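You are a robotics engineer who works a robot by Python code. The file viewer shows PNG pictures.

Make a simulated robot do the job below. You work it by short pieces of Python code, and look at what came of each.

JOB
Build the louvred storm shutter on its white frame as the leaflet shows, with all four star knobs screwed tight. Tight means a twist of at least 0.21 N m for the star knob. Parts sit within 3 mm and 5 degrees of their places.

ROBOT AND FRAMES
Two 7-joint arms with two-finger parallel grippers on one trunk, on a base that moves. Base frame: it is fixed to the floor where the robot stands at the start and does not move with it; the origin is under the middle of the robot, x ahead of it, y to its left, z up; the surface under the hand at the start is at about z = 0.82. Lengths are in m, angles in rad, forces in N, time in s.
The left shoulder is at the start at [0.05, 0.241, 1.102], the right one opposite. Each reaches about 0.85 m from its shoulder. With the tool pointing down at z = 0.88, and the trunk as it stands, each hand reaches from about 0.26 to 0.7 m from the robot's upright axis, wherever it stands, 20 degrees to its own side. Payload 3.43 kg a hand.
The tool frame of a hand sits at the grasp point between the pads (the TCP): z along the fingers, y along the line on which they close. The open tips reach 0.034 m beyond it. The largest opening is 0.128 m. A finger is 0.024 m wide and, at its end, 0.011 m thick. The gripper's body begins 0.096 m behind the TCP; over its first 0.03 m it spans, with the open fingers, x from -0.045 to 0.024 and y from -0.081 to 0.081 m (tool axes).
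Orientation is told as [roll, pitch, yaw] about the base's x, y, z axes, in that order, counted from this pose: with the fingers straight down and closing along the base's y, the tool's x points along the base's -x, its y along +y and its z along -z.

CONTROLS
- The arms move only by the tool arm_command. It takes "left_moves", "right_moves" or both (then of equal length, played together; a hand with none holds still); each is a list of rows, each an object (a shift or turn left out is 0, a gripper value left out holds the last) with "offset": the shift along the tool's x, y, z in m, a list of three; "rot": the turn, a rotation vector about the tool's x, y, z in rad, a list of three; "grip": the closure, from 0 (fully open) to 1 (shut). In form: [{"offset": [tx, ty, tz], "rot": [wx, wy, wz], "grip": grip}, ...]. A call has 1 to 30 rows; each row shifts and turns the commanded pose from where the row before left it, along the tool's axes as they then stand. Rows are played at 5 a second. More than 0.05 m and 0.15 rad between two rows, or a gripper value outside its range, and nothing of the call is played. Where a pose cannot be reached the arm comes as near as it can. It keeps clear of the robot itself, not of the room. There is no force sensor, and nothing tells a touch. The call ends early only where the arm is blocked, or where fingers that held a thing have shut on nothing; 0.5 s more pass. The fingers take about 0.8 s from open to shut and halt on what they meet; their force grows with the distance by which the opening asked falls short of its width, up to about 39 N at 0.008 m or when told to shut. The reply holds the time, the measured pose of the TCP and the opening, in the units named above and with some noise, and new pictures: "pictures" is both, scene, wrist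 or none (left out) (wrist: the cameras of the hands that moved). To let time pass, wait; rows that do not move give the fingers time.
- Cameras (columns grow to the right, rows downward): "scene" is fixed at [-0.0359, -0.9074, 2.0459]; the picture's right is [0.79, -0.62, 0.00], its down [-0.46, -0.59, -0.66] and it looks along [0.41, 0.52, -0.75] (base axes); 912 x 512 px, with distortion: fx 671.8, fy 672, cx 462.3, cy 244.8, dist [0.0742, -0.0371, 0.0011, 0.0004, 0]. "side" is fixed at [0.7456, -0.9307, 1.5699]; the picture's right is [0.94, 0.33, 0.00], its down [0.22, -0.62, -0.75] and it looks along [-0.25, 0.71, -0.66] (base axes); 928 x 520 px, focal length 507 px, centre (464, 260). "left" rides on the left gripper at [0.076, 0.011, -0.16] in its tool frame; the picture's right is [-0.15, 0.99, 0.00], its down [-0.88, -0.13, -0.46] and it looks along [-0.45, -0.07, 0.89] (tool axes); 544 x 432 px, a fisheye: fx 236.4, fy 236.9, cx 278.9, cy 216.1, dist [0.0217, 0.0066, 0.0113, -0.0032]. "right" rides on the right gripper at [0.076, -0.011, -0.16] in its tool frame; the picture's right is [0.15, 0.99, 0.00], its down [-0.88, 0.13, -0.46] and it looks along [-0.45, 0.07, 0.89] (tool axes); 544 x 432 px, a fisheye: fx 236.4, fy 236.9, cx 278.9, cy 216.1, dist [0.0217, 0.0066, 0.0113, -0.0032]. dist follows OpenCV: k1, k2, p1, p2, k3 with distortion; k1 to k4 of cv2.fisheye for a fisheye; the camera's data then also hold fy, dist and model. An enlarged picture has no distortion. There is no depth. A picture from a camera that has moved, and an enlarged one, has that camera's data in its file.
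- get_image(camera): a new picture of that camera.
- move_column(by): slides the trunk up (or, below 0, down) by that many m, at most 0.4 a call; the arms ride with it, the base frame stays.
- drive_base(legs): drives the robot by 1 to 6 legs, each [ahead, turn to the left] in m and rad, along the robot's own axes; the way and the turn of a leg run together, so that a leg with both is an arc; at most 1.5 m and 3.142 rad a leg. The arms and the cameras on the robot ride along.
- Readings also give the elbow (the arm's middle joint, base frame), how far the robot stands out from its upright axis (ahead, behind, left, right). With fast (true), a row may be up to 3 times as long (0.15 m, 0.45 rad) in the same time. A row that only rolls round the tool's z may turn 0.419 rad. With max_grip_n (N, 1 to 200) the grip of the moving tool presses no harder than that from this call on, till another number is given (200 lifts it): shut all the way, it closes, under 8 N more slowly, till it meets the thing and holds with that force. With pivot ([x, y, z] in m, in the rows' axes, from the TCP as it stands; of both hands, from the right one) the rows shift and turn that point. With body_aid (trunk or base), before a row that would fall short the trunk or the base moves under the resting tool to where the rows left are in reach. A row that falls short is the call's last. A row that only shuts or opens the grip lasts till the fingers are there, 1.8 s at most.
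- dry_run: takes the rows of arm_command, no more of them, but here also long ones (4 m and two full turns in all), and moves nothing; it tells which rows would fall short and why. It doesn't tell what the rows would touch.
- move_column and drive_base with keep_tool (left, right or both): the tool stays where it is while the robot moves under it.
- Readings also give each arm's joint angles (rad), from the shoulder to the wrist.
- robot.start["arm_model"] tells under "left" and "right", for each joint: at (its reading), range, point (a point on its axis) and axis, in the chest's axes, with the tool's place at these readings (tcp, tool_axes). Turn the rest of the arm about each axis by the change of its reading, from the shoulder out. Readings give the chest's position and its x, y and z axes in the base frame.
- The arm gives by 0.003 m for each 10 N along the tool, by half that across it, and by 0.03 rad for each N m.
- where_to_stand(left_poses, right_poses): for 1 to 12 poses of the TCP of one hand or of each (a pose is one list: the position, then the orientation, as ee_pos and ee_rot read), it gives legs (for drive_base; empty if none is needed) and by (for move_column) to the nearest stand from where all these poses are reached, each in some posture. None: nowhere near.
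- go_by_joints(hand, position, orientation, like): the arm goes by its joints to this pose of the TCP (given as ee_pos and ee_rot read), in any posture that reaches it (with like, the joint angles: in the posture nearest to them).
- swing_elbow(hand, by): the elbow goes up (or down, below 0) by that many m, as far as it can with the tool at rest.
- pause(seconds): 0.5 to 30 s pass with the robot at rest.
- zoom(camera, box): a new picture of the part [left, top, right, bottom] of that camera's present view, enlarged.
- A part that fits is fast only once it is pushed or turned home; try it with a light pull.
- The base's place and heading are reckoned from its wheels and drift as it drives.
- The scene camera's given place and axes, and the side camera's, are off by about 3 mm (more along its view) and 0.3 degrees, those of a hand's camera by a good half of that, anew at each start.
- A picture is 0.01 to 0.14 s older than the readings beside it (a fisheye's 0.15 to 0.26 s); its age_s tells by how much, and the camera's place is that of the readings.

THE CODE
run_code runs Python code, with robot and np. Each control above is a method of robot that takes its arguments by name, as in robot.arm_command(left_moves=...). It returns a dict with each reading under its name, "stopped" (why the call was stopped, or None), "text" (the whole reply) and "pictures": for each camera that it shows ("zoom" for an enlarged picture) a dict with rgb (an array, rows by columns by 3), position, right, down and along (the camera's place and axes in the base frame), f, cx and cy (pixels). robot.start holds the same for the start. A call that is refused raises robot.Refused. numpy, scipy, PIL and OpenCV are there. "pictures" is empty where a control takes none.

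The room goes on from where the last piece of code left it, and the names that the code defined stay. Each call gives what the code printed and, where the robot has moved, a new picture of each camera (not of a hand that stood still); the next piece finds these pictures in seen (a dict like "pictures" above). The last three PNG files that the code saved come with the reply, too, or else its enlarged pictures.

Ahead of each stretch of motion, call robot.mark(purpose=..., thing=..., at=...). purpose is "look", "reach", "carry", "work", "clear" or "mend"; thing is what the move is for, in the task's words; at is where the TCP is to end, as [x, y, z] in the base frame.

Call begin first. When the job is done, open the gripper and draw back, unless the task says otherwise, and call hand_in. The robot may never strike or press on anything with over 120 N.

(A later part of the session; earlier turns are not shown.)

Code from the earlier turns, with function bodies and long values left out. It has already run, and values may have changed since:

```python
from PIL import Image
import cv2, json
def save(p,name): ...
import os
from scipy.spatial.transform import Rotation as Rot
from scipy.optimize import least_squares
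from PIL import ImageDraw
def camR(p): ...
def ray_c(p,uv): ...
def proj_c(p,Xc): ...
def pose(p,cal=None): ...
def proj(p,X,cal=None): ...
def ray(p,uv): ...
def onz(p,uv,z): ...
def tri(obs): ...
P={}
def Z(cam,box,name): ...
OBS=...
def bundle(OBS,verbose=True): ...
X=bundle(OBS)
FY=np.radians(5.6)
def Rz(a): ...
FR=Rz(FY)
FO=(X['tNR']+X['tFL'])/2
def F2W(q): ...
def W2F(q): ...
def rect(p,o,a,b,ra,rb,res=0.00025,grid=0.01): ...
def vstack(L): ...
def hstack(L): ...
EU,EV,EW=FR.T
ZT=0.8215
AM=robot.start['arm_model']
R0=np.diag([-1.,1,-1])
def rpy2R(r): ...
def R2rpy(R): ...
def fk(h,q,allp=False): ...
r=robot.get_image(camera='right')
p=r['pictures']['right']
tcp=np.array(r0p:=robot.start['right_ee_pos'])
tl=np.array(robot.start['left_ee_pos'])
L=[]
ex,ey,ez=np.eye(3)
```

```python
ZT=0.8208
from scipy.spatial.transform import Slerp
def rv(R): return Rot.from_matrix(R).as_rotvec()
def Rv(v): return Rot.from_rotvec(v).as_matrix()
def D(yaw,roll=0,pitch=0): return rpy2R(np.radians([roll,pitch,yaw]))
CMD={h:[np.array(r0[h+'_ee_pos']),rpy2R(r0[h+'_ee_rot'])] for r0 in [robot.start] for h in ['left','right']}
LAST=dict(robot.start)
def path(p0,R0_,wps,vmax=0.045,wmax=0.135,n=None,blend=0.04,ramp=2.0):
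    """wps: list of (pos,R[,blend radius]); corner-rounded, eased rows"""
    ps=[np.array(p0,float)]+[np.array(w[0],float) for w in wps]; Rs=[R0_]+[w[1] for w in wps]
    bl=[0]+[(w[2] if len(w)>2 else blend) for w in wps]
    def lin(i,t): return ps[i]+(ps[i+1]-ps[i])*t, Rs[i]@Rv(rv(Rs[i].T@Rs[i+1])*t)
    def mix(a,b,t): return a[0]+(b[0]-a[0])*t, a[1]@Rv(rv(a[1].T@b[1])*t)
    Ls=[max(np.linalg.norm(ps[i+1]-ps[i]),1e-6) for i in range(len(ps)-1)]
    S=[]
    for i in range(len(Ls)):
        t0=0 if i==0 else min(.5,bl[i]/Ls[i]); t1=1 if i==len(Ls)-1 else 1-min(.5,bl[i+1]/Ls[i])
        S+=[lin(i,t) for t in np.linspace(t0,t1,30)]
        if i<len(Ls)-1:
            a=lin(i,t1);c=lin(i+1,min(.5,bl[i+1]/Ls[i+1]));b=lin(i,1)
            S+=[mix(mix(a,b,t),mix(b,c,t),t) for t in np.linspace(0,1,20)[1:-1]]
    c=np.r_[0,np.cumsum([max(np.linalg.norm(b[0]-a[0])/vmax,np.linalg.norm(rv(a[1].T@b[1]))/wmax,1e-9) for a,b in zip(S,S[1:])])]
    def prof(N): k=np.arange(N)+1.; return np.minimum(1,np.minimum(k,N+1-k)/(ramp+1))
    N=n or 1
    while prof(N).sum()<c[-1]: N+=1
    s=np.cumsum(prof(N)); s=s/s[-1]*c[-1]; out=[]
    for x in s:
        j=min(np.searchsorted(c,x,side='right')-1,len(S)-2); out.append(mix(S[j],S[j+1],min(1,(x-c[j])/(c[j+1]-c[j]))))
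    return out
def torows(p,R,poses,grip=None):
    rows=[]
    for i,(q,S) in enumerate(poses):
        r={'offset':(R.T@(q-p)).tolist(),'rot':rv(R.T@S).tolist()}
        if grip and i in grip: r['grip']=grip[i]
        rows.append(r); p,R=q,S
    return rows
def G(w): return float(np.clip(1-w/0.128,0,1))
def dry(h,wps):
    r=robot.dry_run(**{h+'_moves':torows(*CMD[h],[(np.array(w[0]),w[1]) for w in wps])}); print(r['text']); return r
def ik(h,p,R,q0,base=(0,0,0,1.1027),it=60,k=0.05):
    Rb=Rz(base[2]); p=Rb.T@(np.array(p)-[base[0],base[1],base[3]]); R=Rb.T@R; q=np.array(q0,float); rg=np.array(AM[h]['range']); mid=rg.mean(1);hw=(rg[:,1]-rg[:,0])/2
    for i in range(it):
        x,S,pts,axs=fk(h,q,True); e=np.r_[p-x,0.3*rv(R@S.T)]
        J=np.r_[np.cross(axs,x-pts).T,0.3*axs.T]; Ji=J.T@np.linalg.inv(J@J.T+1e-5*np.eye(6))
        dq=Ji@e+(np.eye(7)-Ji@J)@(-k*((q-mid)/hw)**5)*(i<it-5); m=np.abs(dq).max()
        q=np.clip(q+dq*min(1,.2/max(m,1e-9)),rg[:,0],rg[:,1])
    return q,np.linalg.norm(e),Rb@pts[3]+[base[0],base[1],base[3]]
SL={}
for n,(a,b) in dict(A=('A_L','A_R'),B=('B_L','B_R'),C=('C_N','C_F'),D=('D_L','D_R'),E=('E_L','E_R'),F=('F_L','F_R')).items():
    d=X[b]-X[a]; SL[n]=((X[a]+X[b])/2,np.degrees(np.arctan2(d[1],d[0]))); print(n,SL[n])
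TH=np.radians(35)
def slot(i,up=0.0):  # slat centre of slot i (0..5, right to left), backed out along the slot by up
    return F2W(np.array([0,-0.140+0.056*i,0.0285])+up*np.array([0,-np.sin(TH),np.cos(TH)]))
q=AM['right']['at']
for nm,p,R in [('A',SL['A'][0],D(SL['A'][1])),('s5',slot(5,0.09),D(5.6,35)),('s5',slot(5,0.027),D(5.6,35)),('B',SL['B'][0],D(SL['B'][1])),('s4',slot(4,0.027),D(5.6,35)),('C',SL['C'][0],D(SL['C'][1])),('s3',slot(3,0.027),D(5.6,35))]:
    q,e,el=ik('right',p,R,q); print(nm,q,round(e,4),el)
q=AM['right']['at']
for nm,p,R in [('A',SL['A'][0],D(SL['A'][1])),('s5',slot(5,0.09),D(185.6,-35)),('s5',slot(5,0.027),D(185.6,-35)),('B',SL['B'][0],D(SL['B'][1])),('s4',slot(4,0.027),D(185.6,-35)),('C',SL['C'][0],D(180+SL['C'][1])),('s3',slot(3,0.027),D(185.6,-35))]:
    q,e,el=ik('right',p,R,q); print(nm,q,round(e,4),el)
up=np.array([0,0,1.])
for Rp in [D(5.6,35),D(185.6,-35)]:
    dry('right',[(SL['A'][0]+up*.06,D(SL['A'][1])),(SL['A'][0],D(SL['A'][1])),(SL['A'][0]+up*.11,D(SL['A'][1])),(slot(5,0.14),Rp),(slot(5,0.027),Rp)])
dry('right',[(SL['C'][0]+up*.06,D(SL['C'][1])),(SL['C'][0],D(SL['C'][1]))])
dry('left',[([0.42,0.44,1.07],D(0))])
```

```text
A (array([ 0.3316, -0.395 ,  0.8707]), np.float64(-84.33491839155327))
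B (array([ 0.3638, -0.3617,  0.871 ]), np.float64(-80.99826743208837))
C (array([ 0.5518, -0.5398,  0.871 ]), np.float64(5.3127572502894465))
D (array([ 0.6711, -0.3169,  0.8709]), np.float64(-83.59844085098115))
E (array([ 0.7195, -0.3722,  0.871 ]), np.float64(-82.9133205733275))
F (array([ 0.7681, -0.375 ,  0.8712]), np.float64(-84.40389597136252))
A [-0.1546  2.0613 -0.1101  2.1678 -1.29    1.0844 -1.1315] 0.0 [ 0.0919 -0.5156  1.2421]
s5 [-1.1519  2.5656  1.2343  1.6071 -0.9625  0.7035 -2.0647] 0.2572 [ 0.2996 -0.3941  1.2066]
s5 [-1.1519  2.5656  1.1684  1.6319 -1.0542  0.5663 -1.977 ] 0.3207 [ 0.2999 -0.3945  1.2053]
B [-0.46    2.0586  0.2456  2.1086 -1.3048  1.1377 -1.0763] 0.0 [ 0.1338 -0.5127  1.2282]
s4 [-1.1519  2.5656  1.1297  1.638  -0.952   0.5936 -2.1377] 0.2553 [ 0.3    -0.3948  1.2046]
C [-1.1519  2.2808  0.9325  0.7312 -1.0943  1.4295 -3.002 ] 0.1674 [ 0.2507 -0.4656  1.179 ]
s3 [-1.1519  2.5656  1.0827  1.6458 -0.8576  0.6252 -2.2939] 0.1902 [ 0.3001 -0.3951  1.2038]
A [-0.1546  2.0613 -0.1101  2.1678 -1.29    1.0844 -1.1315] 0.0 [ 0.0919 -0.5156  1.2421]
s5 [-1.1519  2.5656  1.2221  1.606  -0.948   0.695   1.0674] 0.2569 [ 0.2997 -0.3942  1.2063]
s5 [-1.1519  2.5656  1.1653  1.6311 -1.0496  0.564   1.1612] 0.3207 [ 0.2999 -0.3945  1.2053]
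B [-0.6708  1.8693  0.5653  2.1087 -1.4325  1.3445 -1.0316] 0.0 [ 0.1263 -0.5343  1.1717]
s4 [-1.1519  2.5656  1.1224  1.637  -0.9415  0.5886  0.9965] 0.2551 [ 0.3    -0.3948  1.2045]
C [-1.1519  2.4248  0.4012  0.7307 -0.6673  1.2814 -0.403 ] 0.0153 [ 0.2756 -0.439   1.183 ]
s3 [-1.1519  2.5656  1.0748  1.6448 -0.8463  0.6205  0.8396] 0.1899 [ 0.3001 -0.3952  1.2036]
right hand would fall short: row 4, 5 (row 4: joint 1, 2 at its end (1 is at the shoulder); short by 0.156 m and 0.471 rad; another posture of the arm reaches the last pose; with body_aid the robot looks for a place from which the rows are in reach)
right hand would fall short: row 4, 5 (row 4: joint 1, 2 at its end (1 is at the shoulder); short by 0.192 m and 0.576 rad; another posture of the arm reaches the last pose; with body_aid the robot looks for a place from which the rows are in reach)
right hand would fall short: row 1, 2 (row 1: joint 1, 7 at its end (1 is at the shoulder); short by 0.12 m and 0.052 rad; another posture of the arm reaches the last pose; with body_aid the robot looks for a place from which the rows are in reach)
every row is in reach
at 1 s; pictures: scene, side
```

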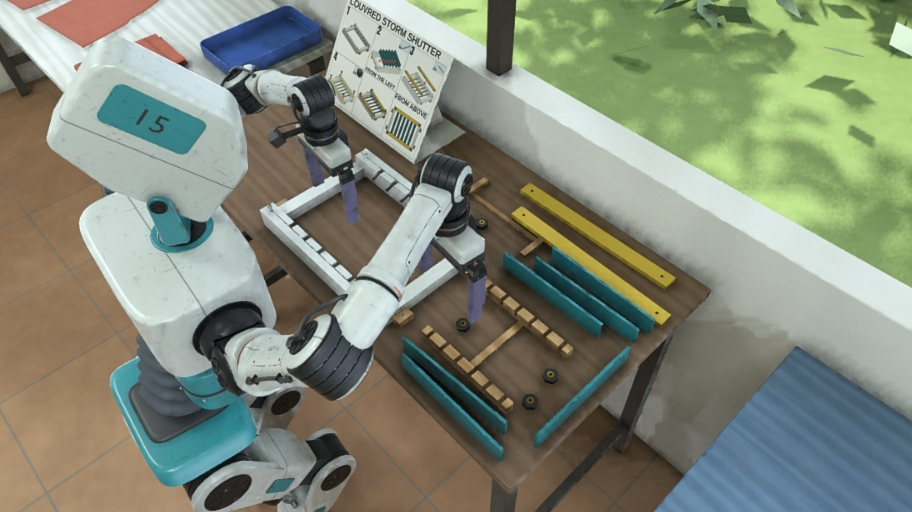

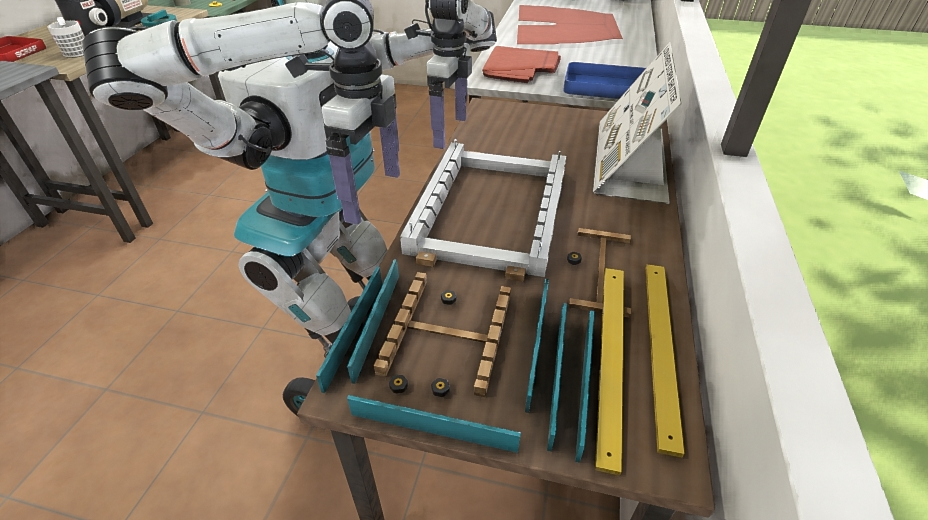

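```python
def shoulder(b): return Rz(b[2])@[0.05,-0.241,0]+[b[0],b[1],b[3]]
def sim(h,q,wps,base,pr=True):
    p,R=fk(h,q); Rb=Rz(base[2]); p=Rb@p+[base[0],base[1],base[3]]; R=Rb@R
    for nm,p2,R2 in wps:
        em=0
        for a,b in path(p,R,[(p2,R2)],ramp=0):
            q,e,el=ik(h,a,b,q,base,it=10); em=max(em,e)
        p,R=np.array(p2),R2
        if pr: print(f'{nm:6s}',np.round(q,2),round(em,4),np.round(el,3))
    return q
B1=(0,0,0,1.1027)
q,e,el=ik('right',SL['A'][0]+up*.1,D(SL['A'][1]),[1.8,1.2,-1.3,2.1,-1.3,1.3,-1.2]); print(q,e,el)
RS=D(5.6,35)
q=sim('right',q,[('A',SL['A'][0],D(SL['A'][1])),('A+',SL['A'][0]+up*.1,D(SL['A'][1])),('s5+',slot(5,0.14),RS),('s5',slot(5,0.027),RS),('B',SL['B'][0],D(SL['B'][1])),('s4',slot(4,0.027),RS),('C',SL['C'][0],D(SL['C'][1])),('s3',slot(3,0.027),RS)],B1)
bar1=(X['b1L']+X['b1R'])/2;bar2=(X['b2L']+X['b2R'])/2
ST={n:F2W([u*0.1438,v*0.1962,0.076]) for n,u,v in [('NR',-1,-1),('NL',-1,1),('FR',1,-1),('FL',1,1)]}
for B2 in [(0.085,-0.17,np.radians(25),1.1027)]:
    print(shoulder(B2))
    q=sim('right',q,[('C',SL['C'][0],D(SL['C'][1])),('s3',slot(3,0.027),RS),('D',SL['D'][0],D(SL['D'][1])),('s2',slot(2,0.027),RS),('F',SL['F'][0],D(SL['F'][1])),('s0+',slot(0,0.14),RS),('s0',slot(0,0.027),RS),
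      ('bar1',bar1+up*.024,D(-84)),('bar1+',bar1+up*.12,D(-84)),('N',F2W([-.1438,0,0.088]),D(-84))],B2)
    B3=(B2[0],B2[1],np.radians(65),1.1027); print(shoulder(B3))
    q=sim('right',q,[('via',[.6,-.1,.95],D(-84)),('bar2',bar2+up*.024,D(-84)),('bar2+',bar2+up*.1,D(-84)),('F',F2W([.1438,0,0.088]),D(-84)),('kD',X['kD']+up*.02,D(-84)),('FL',ST['FL']+up*.03,D(-84)),('kC',X['kC']+up*.02,D(-84)),('via',[.6,-.1,.95],D(-84)),('NL',ST['NL']+up*.03,D(-84)),('FR',ST['FR']+up*.03,D(-84))],B3)
```

```text
[ 1.7765  1.4985 -1.4165  2.1038 -1.369   1.8709 -1.0325] 2.128738453406746e-16 [ 0.0906 -0.5489  1.1143]
A      [ 1.57  1.56 -1.56  2.17 -1.56  1.58 -1.06] 0.0 [ 0.075 -0.551  1.103]
A+     [ 1.74  1.5  -1.37  2.1  -1.37  1.87 -1.03] 0.0 [ 0.091 -0.549  1.113]
s5+    [ 1.56  0.15 -1.38  1.42 -1.37  1.2  -2.  ] 0.0 [ 0.359 -0.267  1.103]
s5     [ 1.42 -0.04 -1.49  1.25 -1.48  1.04 -2.03] 0.0 [ 0.356 -0.209  1.059]
B      [ 1.64  1.39 -1.63  2.11 -1.56  1.57 -1.01] 0.0 [ 0.124 -0.543  1.107]
s4     [ 1.41  0.13 -1.48  1.41 -1.48  1.06 -2.04] 0.0 [ 0.356 -0.263  1.055]
C      [ 1.57  0.9  -1.55  0.73 -1.58  1.58 -3.  ] 0.1191 [ 0.259 -0.471  1.103]
s3     [ 1.39  0.3  -1.45  1.52 -1.46  1.09 -2.09] 0.0753 [ 0.348 -0.313  1.051]
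[ 0.2322 -0.3673  1.1027]
C      [ 1.37  1.91 -1.42  2.   -1.52  1.52 -2.71] 0.0 [ 0.283 -0.673  1.122]
s3     [ 1.34  0.38 -1.43  1.81 -1.88  1.08 -1.37] 0.0 [ 0.534 -0.332  1.037]
D      [ 1.5   1.13 -1.47  1.66 -1.6   1.61 -0.72] 0.0 [ 0.483 -0.551  1.095]
s2     [ 1.39  0.56 -1.49  1.98 -1.83  1.01 -1.37] 0.0 [ 0.539 -0.389  1.056]
F      [ 1.56  1.01 -1.53  1.13 -1.59  1.59 -1.11] 0.0 [ 0.504 -0.518  1.101]
s0+    [ 1.55  1.19 -1.33  2.3  -1.36  1.13 -1.69] 0.0 [ 0.471 -0.566  1.104]
s0     [ 1.37  0.96 -1.49  2.23 -1.73  0.97 -1.53] 0.0 [ 0.508 -0.506  1.066]
bar1   [ 1.56  0.71 -1.56  0.81 -1.58  1.57 -1.14] 0.0 [ 0.536 -0.432  1.101]
bar1+  [ 1.74  0.67 -1.58  0.73 -1.56  1.74 -1.18] 0.0 [ 0.535 -0.421  1.147]
N      [ 1.83 -0.14 -1.65  1.63 -1.32  1.44  0.51] 0.0 [ 0.473 -0.186  1.178]
[ 0.3246 -0.2265  1.1027]
via    [ 1.96  1.74 -1.61  2.19 -1.42  1.89 -0.06] 0.0 [ 0.592 -0.384  1.09 ]
bar2   [ 1.6   1.6  -1.64  0.91 -1.55  1.54 -1.23] 0.0 [ 0.611 -0.347  1.102]
bar2+  [ 1.72  1.56 -1.44  0.87 -1.75  1.79 -1.25] 0.0 [ 0.614 -0.338  1.109]
F      [ 1.61  1.11 -1.49  1.72 -1.53  1.68  0.07] 0.0 [ 0.634 -0.2    1.111]
kD     [ 1.51  1.57 -1.54  1.81 -1.58  1.55 -0.31] 0.0 [ 0.614 -0.34   1.102]
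FL     [ 1.68  0.39 -1.57  0.74 -1.53  1.67 -0.19] 0.0 [ 0.538 -0.003  1.133]
kC     [ 1.44  2.57 -1.66  2.35 -1.54  1.41 -1.39] 0.2495 [ 0.388 -0.529  1.133]
via    [ 1.12  1.8  -0.88  2.19 -1.34  1.72 -0.1 ] 0.1971 [ 0.583 -0.396  1.138]
NL     [ 1.62  0.19 -1.45  1.38 -1.54  1.71  0.66] 0.0 [0.489 0.036 1.121]
FR     [ 1.71  1.75 -1.48  2.13 -1.47  1.78 -0.15] 0.0 [ 0.589 -0.39   1.099]
at 1 s; pictures: none, as the robot has not moved
```

```python
def rep(r,hs=('right',)):
    global LAST; LAST=r
    print('t',r['time'],'stopped',r['stopped'])
    for h in hs:
        p=np.array(r[h+'_ee_pos']);R=rpy2R(r[h+'_ee_rot'])
        print(h,p,np.round(np.degrees(r[h+'_ee_rot']),2),'open',r[h+'_opening'],'q',r[h+'_joint angles'],'\n   err mm',np.round((p-CMD[h][0])*1000,1),'mrad',np.round(rv(R@CMD[h][1].T)*1000,1),'chest',r['chest position'])
    if r['stopped']: print(r['text'])
pA=SL['A'][0]+up*0.115; RA=D(SL['A'][1])
robot.mark(purpose='reach',thing='first slat',at=(SL['A'][0]+up*0.002).tolist())
r=robot.go_by_joints(hand='right',position=pA.tolist(),orientation=R2rpy(RA).tolist(),like=[1.78,1.5,-1.4,2.1,-1.37,1.87,-1.03])
CMD['right']=[pA,RA]; rep(r); print(r['text'])
```

```text
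t 4.8 stopped None
right [ 0.3318 -0.3959  0.9863] [ -0.06   0.17 -84.22] open 0.1279 q [1.758, 1.482, -1.344, 2.082, -1.344, 1.918, -1.028] 
   err mm [ 0.2 -0.9  0.6] mrad [2.9 1.3 1.9] chest [0.0007, 0.0005, 1.1028]
time: 4.8
left_ee_pos: [0.3701, 0.0434, 1.0684]
left_ee_rot: [0.0, 0.001, 0.001]
left_opening: 0.128
left_joint angles: [1.778, 0.291, -1.147, 1.726, -1.272, 2.005, -1.597]
left_elbow: [0.3437, 0.3126, 1.1719]
right_ee_pos: [0.3318, -0.3959, 0.9863]
right_ee_rot: [-0.001, 0.003, -1.47]
right_opening: 0.1279
right_joint angles: [1.758, 1.482, -1.344, 2.082, -1.344, 1.918, -1.028]
right_elbow: [0.0965, -0.5493, 1.1157]
trunk travel left (down, up): [-0.273, 0.128]
robot x, y, heading: [0.0032, 0.0011, -0.004]
stands out: [0.419, 0.28, 0.376, 0.61]
chest position: [0.0007, 0.0005, 1.1028]
chest axes: [[1.0, 0.0, 0.0001], [0.0, 1.0, 0.0], [-0.0001, 0.0, 1.0]]
at 5 s; pictures: scene, right, side
```

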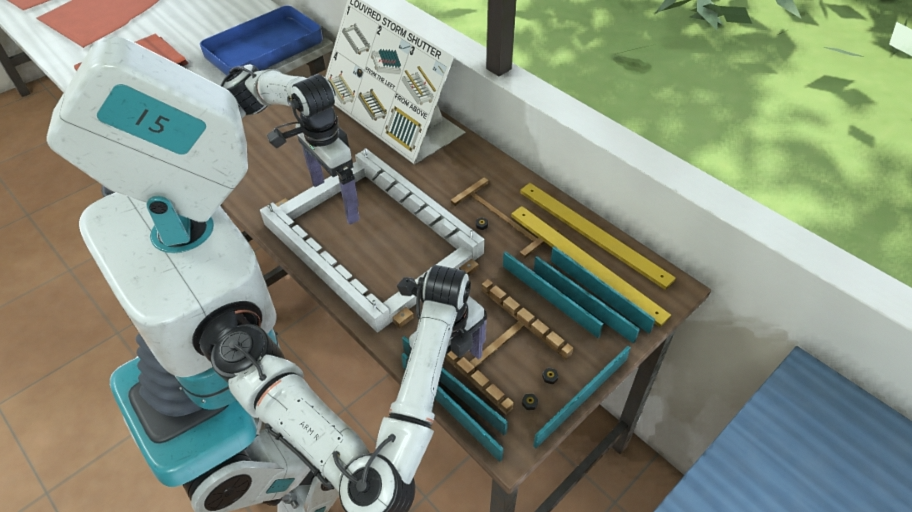

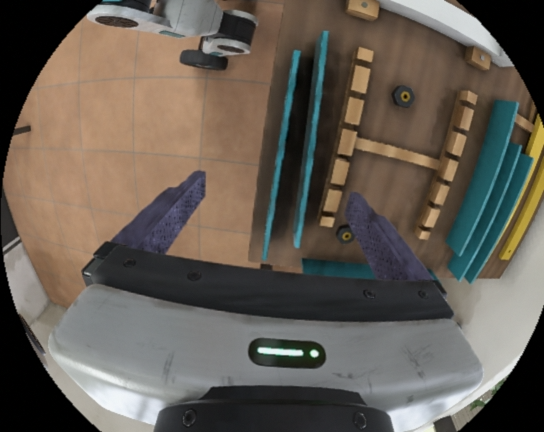

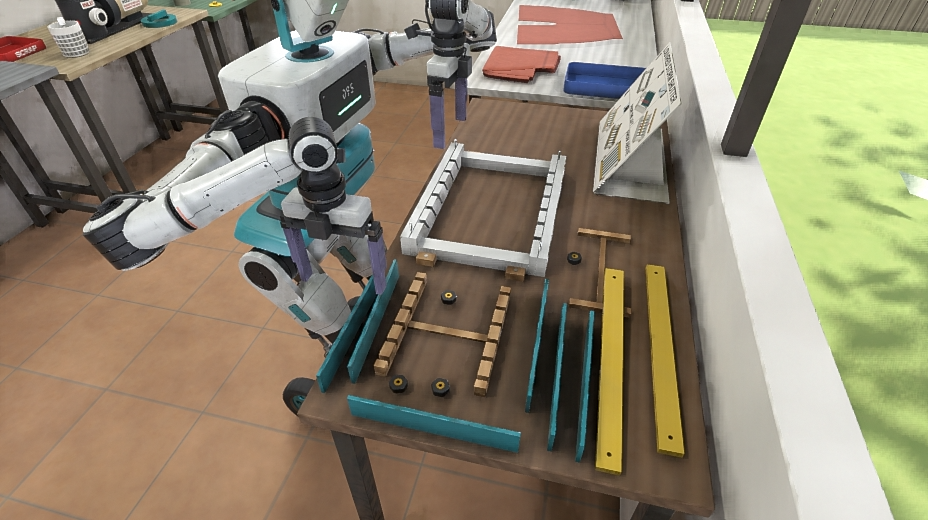

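```python
def rel(r,p,h='right'):
    R=rpy2R(r[h+'_ee_rot']); return R.T@(p['position']-np.array(r[h+'_ee_pos'])), R.T@camR(p)
a0,Rc0=rel(robot.start,P['right0']); a1,Rc1=rel(r,seen['right']); print(a0*1000,a1*1000,rv(Rc0.T@Rc1)*1000)
def fkw(r,h='right'):
    p,R=fk(h,r[h+'_joint angles']); C=np.array(r['chest axes']).T; return C@p+r['chest position'],C@R
print(fkw(r)[0],np.degrees(R2rpy(fkw(r)[1])))
def overlay(p,pts,name=None,lines=()):
    I=Image.fromarray(p['rgb']); d=ImageDraw.Draw(I)
    for n,x in pts.items():
        u,v=proj(p,x)[0]
        if 0<=u<I.width and 0<=v<I.height:
            d.line([(u-4,v),(u+4,v)],fill='red');d.line([(u,v-4),(u,v+4)],fill='red');d.text((u+5,v+3),n,fill='red')
    for a,b in lines:
        d.line([tuple(x) for x in proj(p,np.linspace(a,b,10))],fill='red')
    if name: I.save(name)
    return I
def patch(p,x,h=0.012,res=0.0001,grid=0.005,ax=None):
    a,b=(ex,ey) if ax is None else ax
    return rect(p,np.array(x),a,b,(-h,h),(-h,h),res=res,grid=grid)
Z('right',[275,0,395,120],'r6');Z('right',[245,180,365,300],'r7');Z('right',[375,30,495,150],'r8');Z('scene',[350,225,502,340],'c10')
vstack([hstack([patch(P[k],X[n]) for k,n in [('r6','A_L'),('r6','B_L'),('r6','sc1'),('r7','A_R')]]),hstack([patch(P[k],X[n]) for k,n in [('r7','B_R'),('r7','kB'),('r8','kA'),('r8','sc2')]])]).save('a.png')
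overlay(P['c10'],{**X,**ST},'b.png')
hstack([overlay(P['r6'],X),overlay(P['r7'],X)]).save('c.png')
```

```text
[  74.1     -10.3379 -162.1104] [  76.8812  -11.228  -159.7589] [-0.3481  1.9879  1.2335]
[ 0.3324 -0.3952  0.9868] [  0.0939   0.085  -84.2989]
at 5 s; pictures: a.png, b.png, c.png
```

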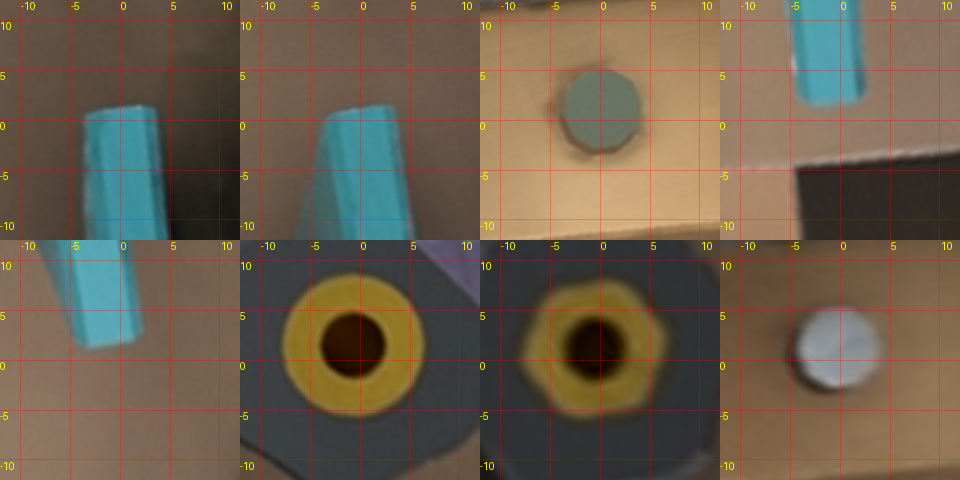

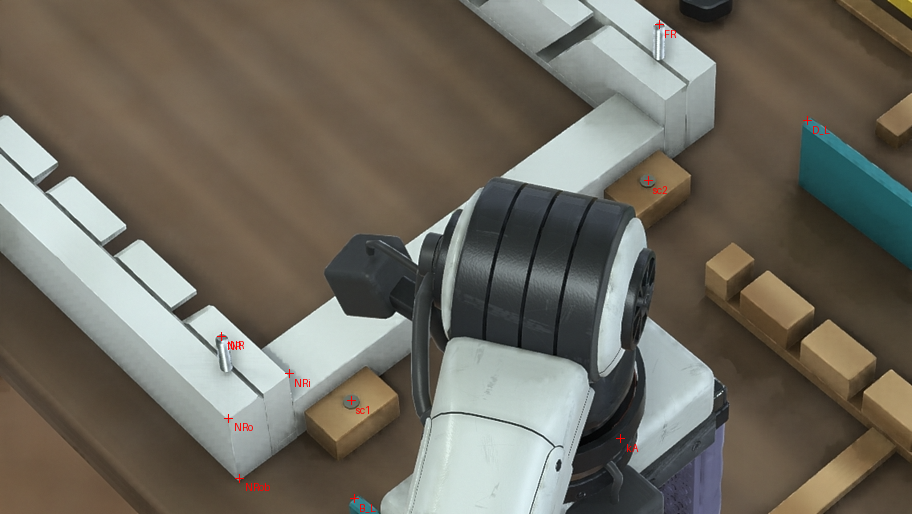

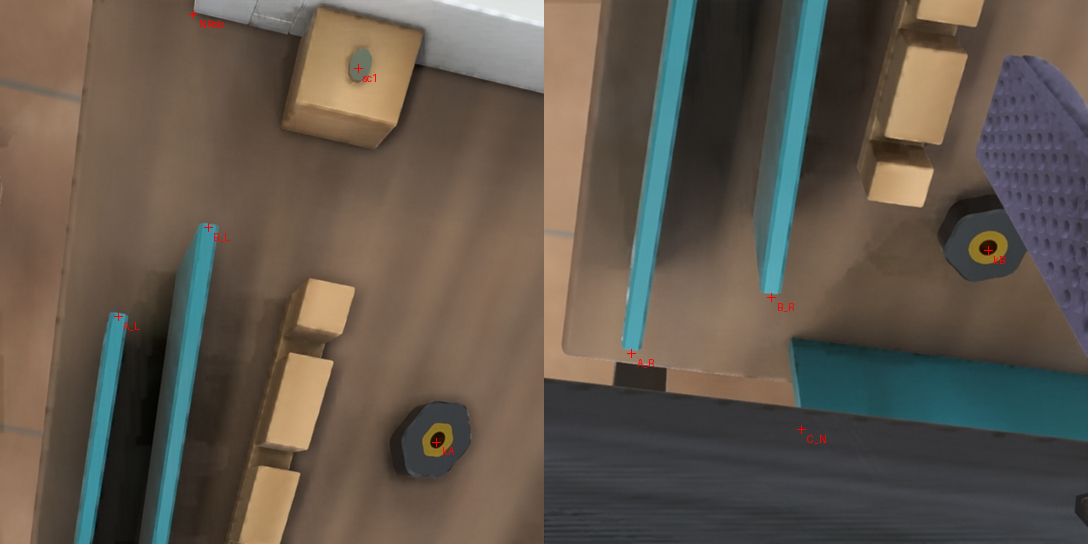

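```python
def addoff(k,n,dx,dy):
    u,v=proj(P[k],X[n]+np.array([dx,dy,0])/1000)[0]; OBS[n].append((k,u,v))
for k,n,dx,dy in [('r6','A_L',-.2,1.2),('r6','B_L',-.2,1.2),('r6','sc1',.25,1.1),('r7','A_R',-.8,1.7),('r7','B_R',-1,1.6),('r7','kB',-.7,1.5),('r8','kA',-.45,1.1),('r8','sc2',-.1,1.3)]: addoff(k,n,dx,dy)
OBS['sc2'].append(('c10',648,181)); OBS['FRo']=[('s3',462,351),('c10',716,64)]; OBS['tFR']=[('s3',424,251),('c10',659.5,24.5)]
X=bundle(OBS)
Z('side',[275,215,430,302],'s12'); Z('right',[165,150,235,220],'r9'); Z('right',[325,175,395,245],'r10')
hstack([Image.fromarray(P[k]['rgb']) for k in ['r9','r10']]).save('a.png'); save(P['s12'],'b.png'); Z('scene',[440,300,540,370],'c11')
```

```text
scene [-1.4499  1.7172  0.5465 -1.4405  0.1721  1.2048]
side [-0.8611 -0.3372 -3.7065  0.6816 -2.2297 -0.4306]
left [ 1.2034  1.1888  1.6401 -0.419   1.4313 -0.695 ]
right [ 0.6903 -0.1816 -0.6401 -0.4067  1.8346 -1.1447]
NRo [ 0.3207 -0.1506  0.8727] [[-0.2, 0.2], [-0.1, -0.1], [0.3, 0.4]]
NRob [ 0.3209 -0.1508  0.8219] [[0.3, -0.2], [-0.2, -0.4]]
NRi [ 0.3575 -0.1471  0.873 ] [[-1.0, -0.4], [0.7, -0.4], [-0.7, 1.2]]
tNR [ 0.3363 -0.125   0.897 ] [[0.0, 0.6], [-0.3, 0.3], [0.7, -0.1]]
sc1 [ 0.3833 -0.1579  0.8403] [[0.1, 0.2], [-0.2, 0.6], [-0.6, -0.1], [0.4, -0.3], [-0.1, 0.4], [0.6, 0.2], [-0.9, -0.7]]
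sc2 [ 0.5831 -0.1387  0.8404] [[0.1, -0.2], [0.0, -0.1], [-0.0, -0.3], [-0.1, 0.2], [0.1, -0.0]]
NLo [0.2776 0.2879 0.873 ] [[0.0, -0.2], [0.1, 0.4], [0.2, 0.2]]
NLi [0.3142 0.2922 0.8725] [[0.6, -0.1], [-0.3, -0.4], [-0.7, -0.5]]
tNL [0.2978 0.2656 0.8973] [[-0.7, 0.2], [0.1, 0.0], [0.5, 0.5]]
FLi [0.5641 0.316  0.8733] [[0.2, -0.2], [-0.0, 0.3]]
FLo [0.6009 0.3182 0.8742] [[-0.1, 0.1], [0.0, -0.1]]
tFL [0.5845 0.2934 0.898 ] [[-0.0, 0.1], [0.0, -0.1]]
sc3 [0.3376 0.3073 0.8403] [[0.3, 0.0], [0.1, -0.3]]
kA [ 0.4734 -0.2556  0.8389] [[-0.1, 0.2], [0.3, -0.3], [0.2, -0.4], [0.1, 0.0]]
kB [ 0.4654 -0.4808  0.8383] [[-0.1, 0.3], [-0.3, -0.4], [-0.0, 0.1]]
kC [ 0.5368 -0.4632  0.8388] [[0.1, 0.2], [-0.3, -0.3], [-0.3, -0.2]]
kD [ 0.6944 -0.0494  0.8392] [[0.4, -0.1], [-0.2, -0.2], [0.0, 0.4]]
b1L [ 0.7848 -0.101   0.8482] [[0.0, -0.1], [0.0, 0.1]]
b2L [ 0.8686 -0.0397  0.8332] [[0.0, -0.1], [-0.0, 0.1]]
b1R [ 0.8262 -0.4918  0.8337] [[-0.2, 0.2], [-0.1, -0.3]]
b2R [ 0.9141 -0.4303  0.8328] [[-0.0, 0.1], [-0.0, -0.1]]
A_R [ 0.3458 -0.5331  0.8702] [[-0.8, 0.2], [-0.0, -0.3], [0.7, -0.1], [0.6, 0.3]]
A_L [ 0.3183 -0.2551  0.8703] [[0.6, -0.4], [0.1, 0.2], [-0.2, -0.2], [-0.3, 0.1]]
B_R [ 0.386  -0.4987  0.8707] [[0.1, -1.0], [0.7, 2.1], [0.8, -0.4], [0.8, 0.3]]
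B_L [ 0.3424 -0.2229  0.8705] [[0.2, 0.0], [-0.7, -0.3], [-0.7, 0.4], [-0.2, 0.0]]
C_N [ 0.4131 -0.5521  0.8697] [[0.8, -0.1], [-0.3, 0.2], [-0.8, -0.5]]
C_F [ 0.692  -0.5261  0.8714] [[-0.7, 1.0], [-0.4, -1.5]]
D_R [ 0.6875 -0.4547  0.8705] [[0.5, -0.8], [0.2, 1.0]]
D_L [ 0.6563 -0.1773  0.8711] [[-0.1, 0.1], [-0.0, -0.2]]
E_R [ 0.7375 -0.5096  0.8705] [[0.0, -0.1], [0.0, 0.1]]
E_L [ 0.7031 -0.2332  0.8714] [[-0.1, 0.1], [-0.0, -0.2]]
F_R [ 0.7826 -0.513   0.8708] [[0.4, -0.5], [0.2, 0.8]]
F_L [ 0.7553 -0.2355  0.8714] [[-0.1, 0.1], [-0.0, -0.1]]
FRo [ 0.6434 -0.1191  0.8736] [[-0.6, 0.8], [-0.1, -1.8]]
tFR [ 0.6229 -0.0974  0.8972] [[0.4, -0.5], [0.0, 1.0]]
at 5 s; pictures: a.png, b.png, c11.png
```

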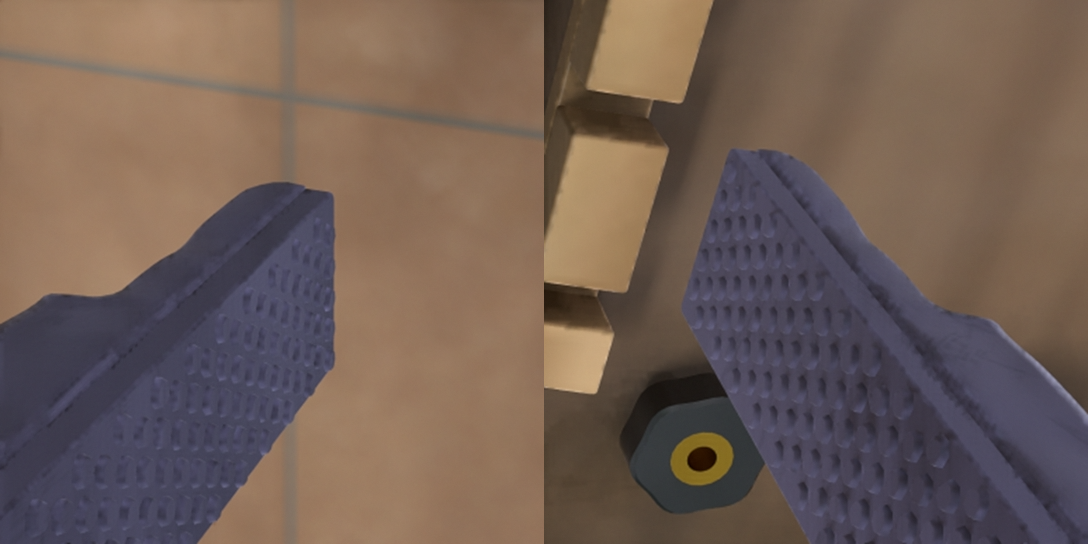

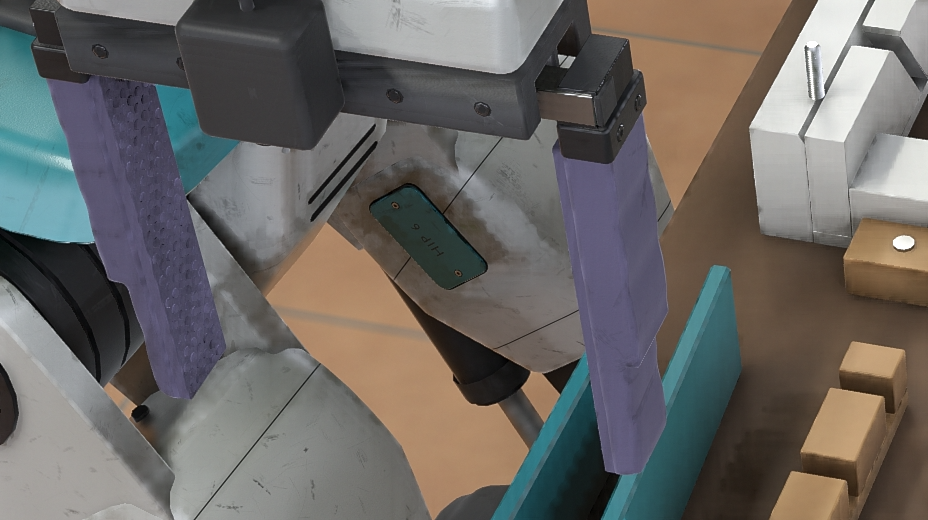

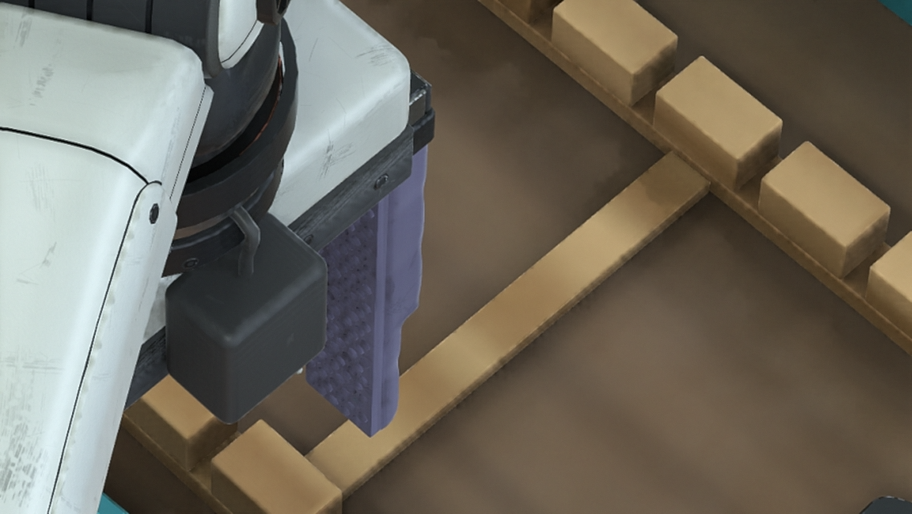

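```python
RC=Rc0@Rv(rv(Rc0.T@Rc1)/2); TC=np.array([0.076,-0.011,-0.160])
print(RC)
def tool(p):
    R=camR(p)@RC.T; return np.array(p['position'])-R@TC,R
t,Rt=tool(P['r9']); print(t,np.degrees(R2rpy(Rt)))
for o in [[('r9',332,193),('s12',226,352)],[('r9',333,368),('s12',191,398)],[('r10',187,150),('c11',306,379)],[('r10',138,309),('c11',370,436),('s12',606,470)]]:
    x,e=tri([(P[a],(u,v)) for a,u,v in o]); print(Rt.T@(x-t)*1000,e)
t,Rt=tool(P['r5']); print(t,np.degrees(R2rpy(Rt)))
for o in [[('s11',573,284),('c9',309,256),('r5',404,219)],[('s11',628,293),('c9',355,230),('r5',391,261)],[('s11',398,483),('c9',529,483)],[('s11',455,496),('c9',576,455)]]:
    x,e=tri([(P[a],(u,v)) for a,u,v in o]); print(Rt.T@(x-t)*1000,e)
def fitframe():
    global FY,FR,FO,EU,EV,EW,ST
    M={'NRo':(-.162,-.2203,.052),'NRi':(-.125,-.2203,.052),'NLo':(-.162,.2203,.052),'NLi':(-.125,.2203,.052),'FLi':(.125,.2203,.052),'FLo':(.162,.2203,.052),'FRo':(.162,-.2203,.052),
    'tNR':(-.1438,-.1962,.076),'tNL':(-.1438,.1962,.076),'tFL':(.1438,.1962,.076),'tFR':(.1438,-.1962,.076),'sc1':(-.1003,-.2337,.019),'sc2':(.1003,-.2337,.019),'sc3':(-.1003,.2337,.019)}
    s=least_squares(lambda x:np.concatenate([x[:3]+Rz(x[3])@M[n]-X[n] for n in M])*1000,np.r_[FO,FY])
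    FO=s.x[:3];FY=s.x[3];FR=Rz(FY);EU,EV,EW=FR.T; print(FO,np.degrees(FY)); print(s.fun.reshape(-1,3).round(1).tolist())
fitframe()
```

```text
[[ 0.1451 -0.8807 -0.4509]
 [ 0.9894  0.1292  0.066 ]
 [ 0.0001 -0.4557  0.8901]]
[ 0.3317 -0.395   0.9861] [  0.0102   0.1717 -84.2303]
[ 11.5516 -65.7019  34.5382] [0.2, 0.2]
[-11.5238 -64.9572  32.1072] [0.3, 0.3]
[12.1847 64.7683 32.4028] [0.0, 0.0]
[-11.0007  64.7789  32.4043] [0.1, 0.2, 0.1]
[ 0.3818 -0.3357  1.1417] [-0.0115  0.0027  0.011 ]
[12.3938 64.8779 32.5726] [0.3, 0.4, 0.6]
[-10.6851  65.2084  32.8558] [0.6, 1.0, 0.5]
[ 12.0785 -75.0177  31.8807] [0.1, 0.1]
[-10.213  -75.4382  32.1258] [0.5, 0.5]
[0.4605 0.0843 0.8213] 5.560373192948783
[[-0.1, -0.0, 0.6], [-0.1, 0.0, 0.3], [0.4, -0.0, 0.2], [0.5, -0.8, 0.8], [-0.6, -0.3, -0.0], [-0.5, 1.1, -0.9], [-0.4, -0.2, -0.3], [0.1, 0.0, 0.3], [0.5, 0.0, -0.1], [0.1, 0.1, -0.7], [-0.2, 0.4, 0.1], [-0.0, -0.1, -0.0], [-0.1, 0.1, -0.1], [0.4, -0.2, -0.0]]
at 5 s; pictures: none, as the robot has not moved
```

```python
def updSL():
    for n,(a,b) in dict(A=('A_L','A_R'),B=('B_L','B_R'),C=('C_N','C_F'),D=('D_L','D_R'),E=('E_L','E_R'),F=('F_L','F_R')).items():
        d=X[b]-X[a]; c=(X[a]+X[b])/2; c[2]=0.8707; SL[n]=(c,np.degrees(np.arctan2(d[1],d[0])))
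updSL()
def play(pl,grip=None,quiet=False,**kw):
    """pl: {hand: poses}; grip: {hand:{row:val}}"""
    n=len(next(iter(pl.values()))); assert n<=30,n
    a={h+'_moves':torows(*CMD[h],ps,(grip or {}).get(h)) for h,ps in pl.items()}
    r=robot.arm_command(**a,**kw)
    for h,ps in pl.items(): CMD[h]=[ps[-1][0].copy(),ps[-1][1].copy()]
    global LAST; LAST=r
    if not quiet or r['stopped']:
        print('t',r['time'],'stopped',r['stopped'],'chest',r['chest position'])
        for h in pl: state(h)
    if r['stopped']: print(r['text']); raise RuntimeError('stopped')
    return r
def now(h='right'):
    p=dict(robot.get_image(camera=h)['pictures'][h]); p['cam']=h; return p
def state(h='right'):
    r=LAST
    if h=='right': p,R=tool(now())
    else: p,R=np.array(r[h+'_ee_pos']),rpy2R(r[h+'_ee_rot'])
    print(' ',h,p,np.round(np.degrees(R2rpy(R)),2),'open',r[h+'_opening'],'q',r[h+'_joint angles'],'| err mm',np.round((p-CMD[h][0])*1000,1),'mrad',np.round(rv(R@CMD[h][1].T)*1000,1))
    return p,R
def go(wps,grip=None,hold=0,h='right',quiet=False,mg=None,**kw):
    ps=path(*CMD[h],wps,**kw); ps+=[ps[-1]]*hold
    g={ (k if k>=0 else len(ps)+k):v for k,v in (grip or {}).items()}
    return play({h:ps},{h:g},quiet=quiet,**({'max_grip_n':mg} if mg else {}))
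def grip(val,mg=None,h='right',quiet=False):
    return play({h:[tuple(CMD[h])]},{h:{0:val}},quiet=quiet,**({'max_grip_n':mg} if mg else {}))
gA=SL['A'][0]+up*0.002; RA=D(SL['A'][1])
robot.mark(purpose='reach',thing='first slat',at=gA.tolist())
pl=path(*CMD['left'],[([0.40,0.45,1.06],D(0))],n=12); pr=path(*CMD['right'],[(gA,RA)],n=len(pl))
r=play({'left':pl,'right':pr},{'right':{0:G(0.022)}})
Z('right',[235,150,325,240],'t1');Z('right',[255,0,345,90],'t2');hstack([Image.fromarray(P[k]['rgb']) for k in ['t1','t2']]).save('a.png'); os.remove('t1.png');os.remove('t2.png')
```

```text
t 7.6 stopped None chest [0.0003, 0.0001, 1.1018]
  left [0.3991 0.4518 1.0606] [-0.17  0.   -0.11] open 0.128 q [2.208, 1.269, -1.73, 1.604, -1.354, 2.012, -2.773] | err mm [-0.9  1.8  0.6] mrad [-3.  0. -2.]
  right [ 0.3325 -0.3947  0.8729] [ -0.01   0.19 -84.08] open 0.0222 q [1.545, 1.555, -1.518, 2.164, -1.553, 1.592, -1.061] | err mm [ 0.5 -0.6  0.2] mrad [3.3 0.5 4.6]
at 8 s; pictures: scene, right, left, side, a.png
```

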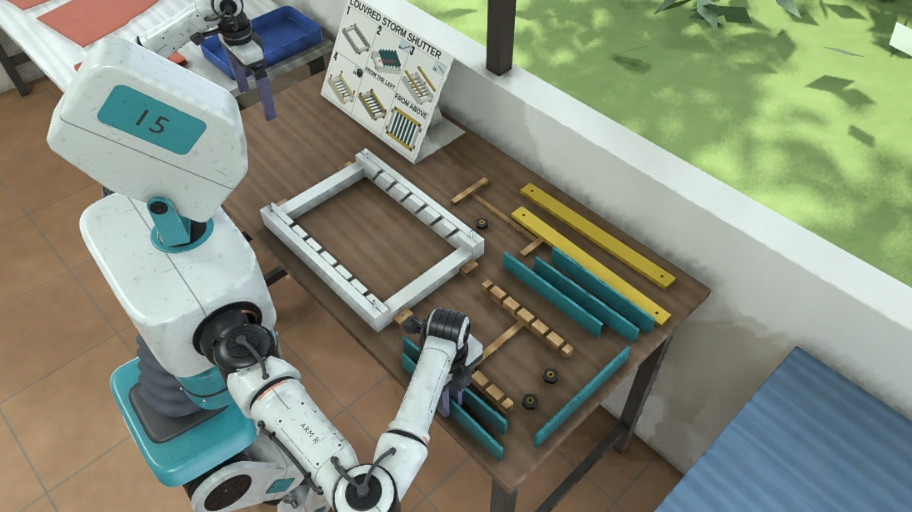

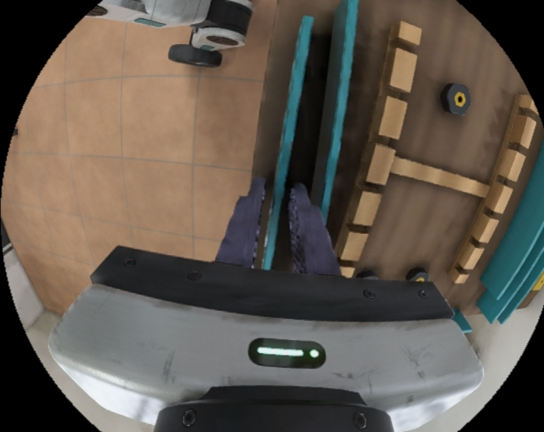

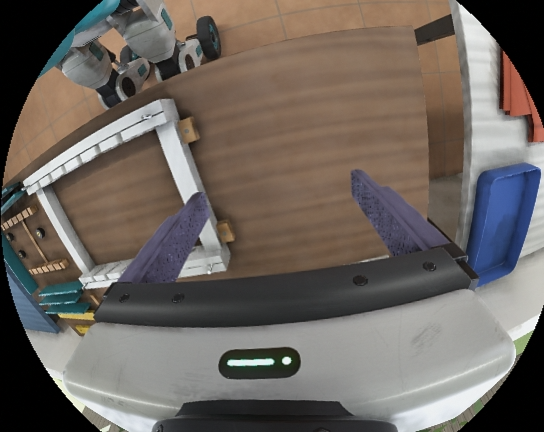

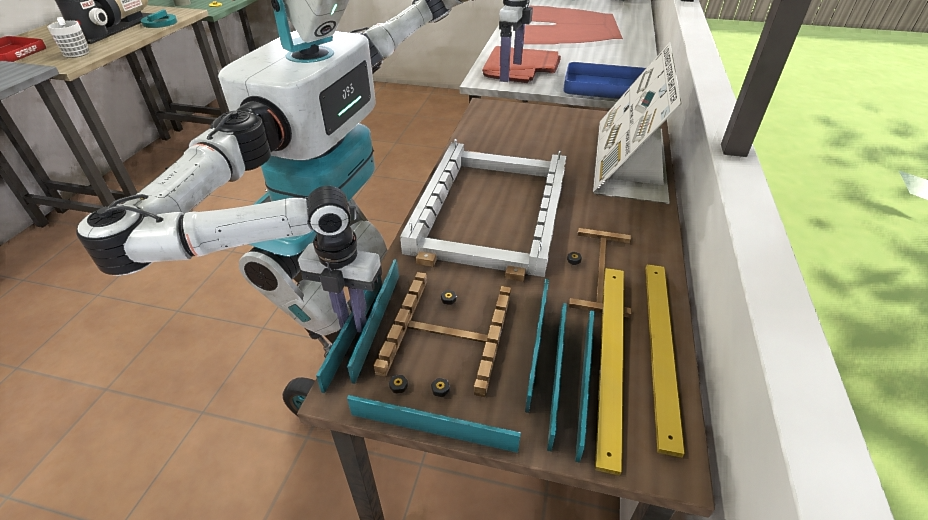

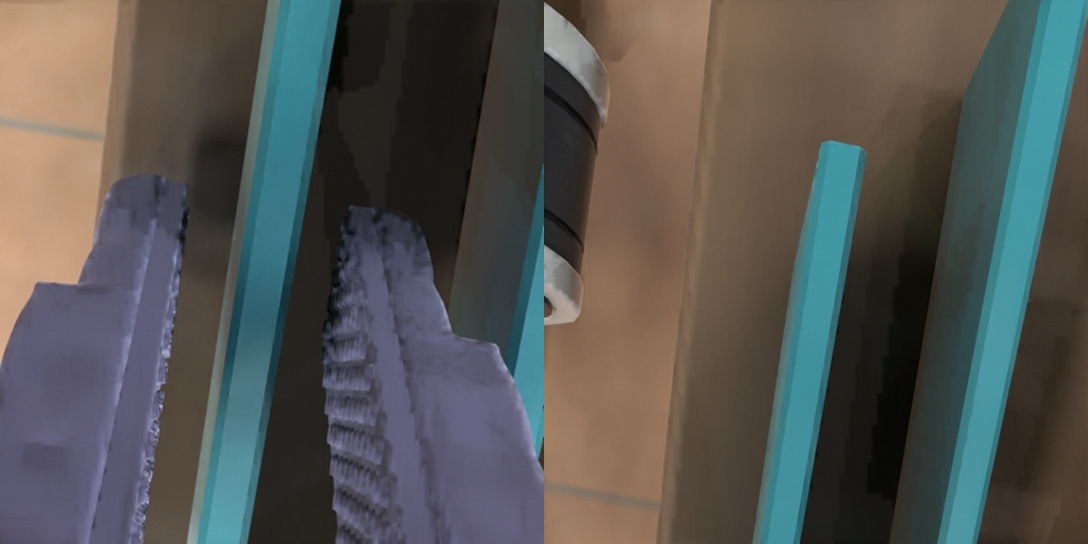

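```python
def Zq(cam,box):
    r=robot.zoom(camera=cam,box=[int(round(b)) for b in box]); p=dict(r['pictures']['zoom']); p['cam']=cam; return p
SZ={'scene':(912,512),'side':(928,520),'left':(544,432),'right':(544,432)}
def Zat(cam,x,half=None):
    p=now(cam) if cam in('left','right') else P[cam+'0']; u,v=proj(p,x)[0]; W,H=SZ[cam]
    hx=half or (40 if cam in('left','right') else 70); hy=hx if cam in('left','right') else hx*H/W
    u=np.clip(u,hx,W-hx);v=np.clip(v,hy,H-hy)
    return Zq(cam,[u-hx,v-hy,u+hx,v+hy])
IM=lambda p:Image.fromarray(p['rgb'])
grip(1.0,mg=25)
RS=D(np.degrees(FY),35)
robot.mark(purpose='carry',thing='first slat',at=slot(5,0.027).tolist())
go([(gA+up*0.115,RA,0.04),(slot(5,0.15),RS,0.04),(slot(5,0.09),RS)])
def boxlines(c,R,h):
    L=[]
    for ax in range(3):
        o=[i for i in range(3) if i!=ax]
        for s1 in(-1,1):
            for s2 in(-1,1):
                a=np.zeros(3);a[o[0]]=s1*h[o[0]];a[o[1]]=s2*h[o[1]];b=a.copy();a[ax]=-h[ax];b[ax]=h[ax];L.append((c+R@a,c+R@b))
    return L
t,Rt=tool(now())
mN=slot(5,0.04)-EU*.135; mF=slot(5,0.04)+EU*.135
v={'rN':Zat('right',mN),'lN':Zat('left',mN),'lF':Zat('left',mF),'cF':Zat('scene',mF),'sN':Zat('side',mN),'sF':Zat('side',mF),'cN':Zat('scene',mN)}
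hstack([IM(v[k]) for k in ['rN','lN']]).save('a.png'); vstack([IM(v[k]) for k in ['cF','cN']]).save('b.png'); vstack([IM(v[k]) for k in ['sN','sF']]).save('c.png')
```

```text
t 9.4 stopped None chest [0.0003, 0.0001, 1.1018]
  right [ 0.3325 -0.3947  0.873 ] [ -0.02   0.2  -84.13] open 0.0063 q [1.545, 1.555, -1.518, 2.164, -1.553, 1.592, -1.061] | err mm [ 0.5 -0.6  0.3] mrad [3.4 0.7 3.8]
t 13.4 stopped None chest [0.0003, 0.0001, 1.1023]
  right [0.4525 0.1723 0.9235] [34.93 -0.09  5.52] open 0.0063 q [1.478, 0.063, -1.398, 1.36, -1.457, 1.15, -1.991] | err mm [ 0.5  0.1 -0. ] mrad [-1.  -1.7 -0.8]
at 13 s; pictures: scene, right, side, a.png, b.png, c.png
```

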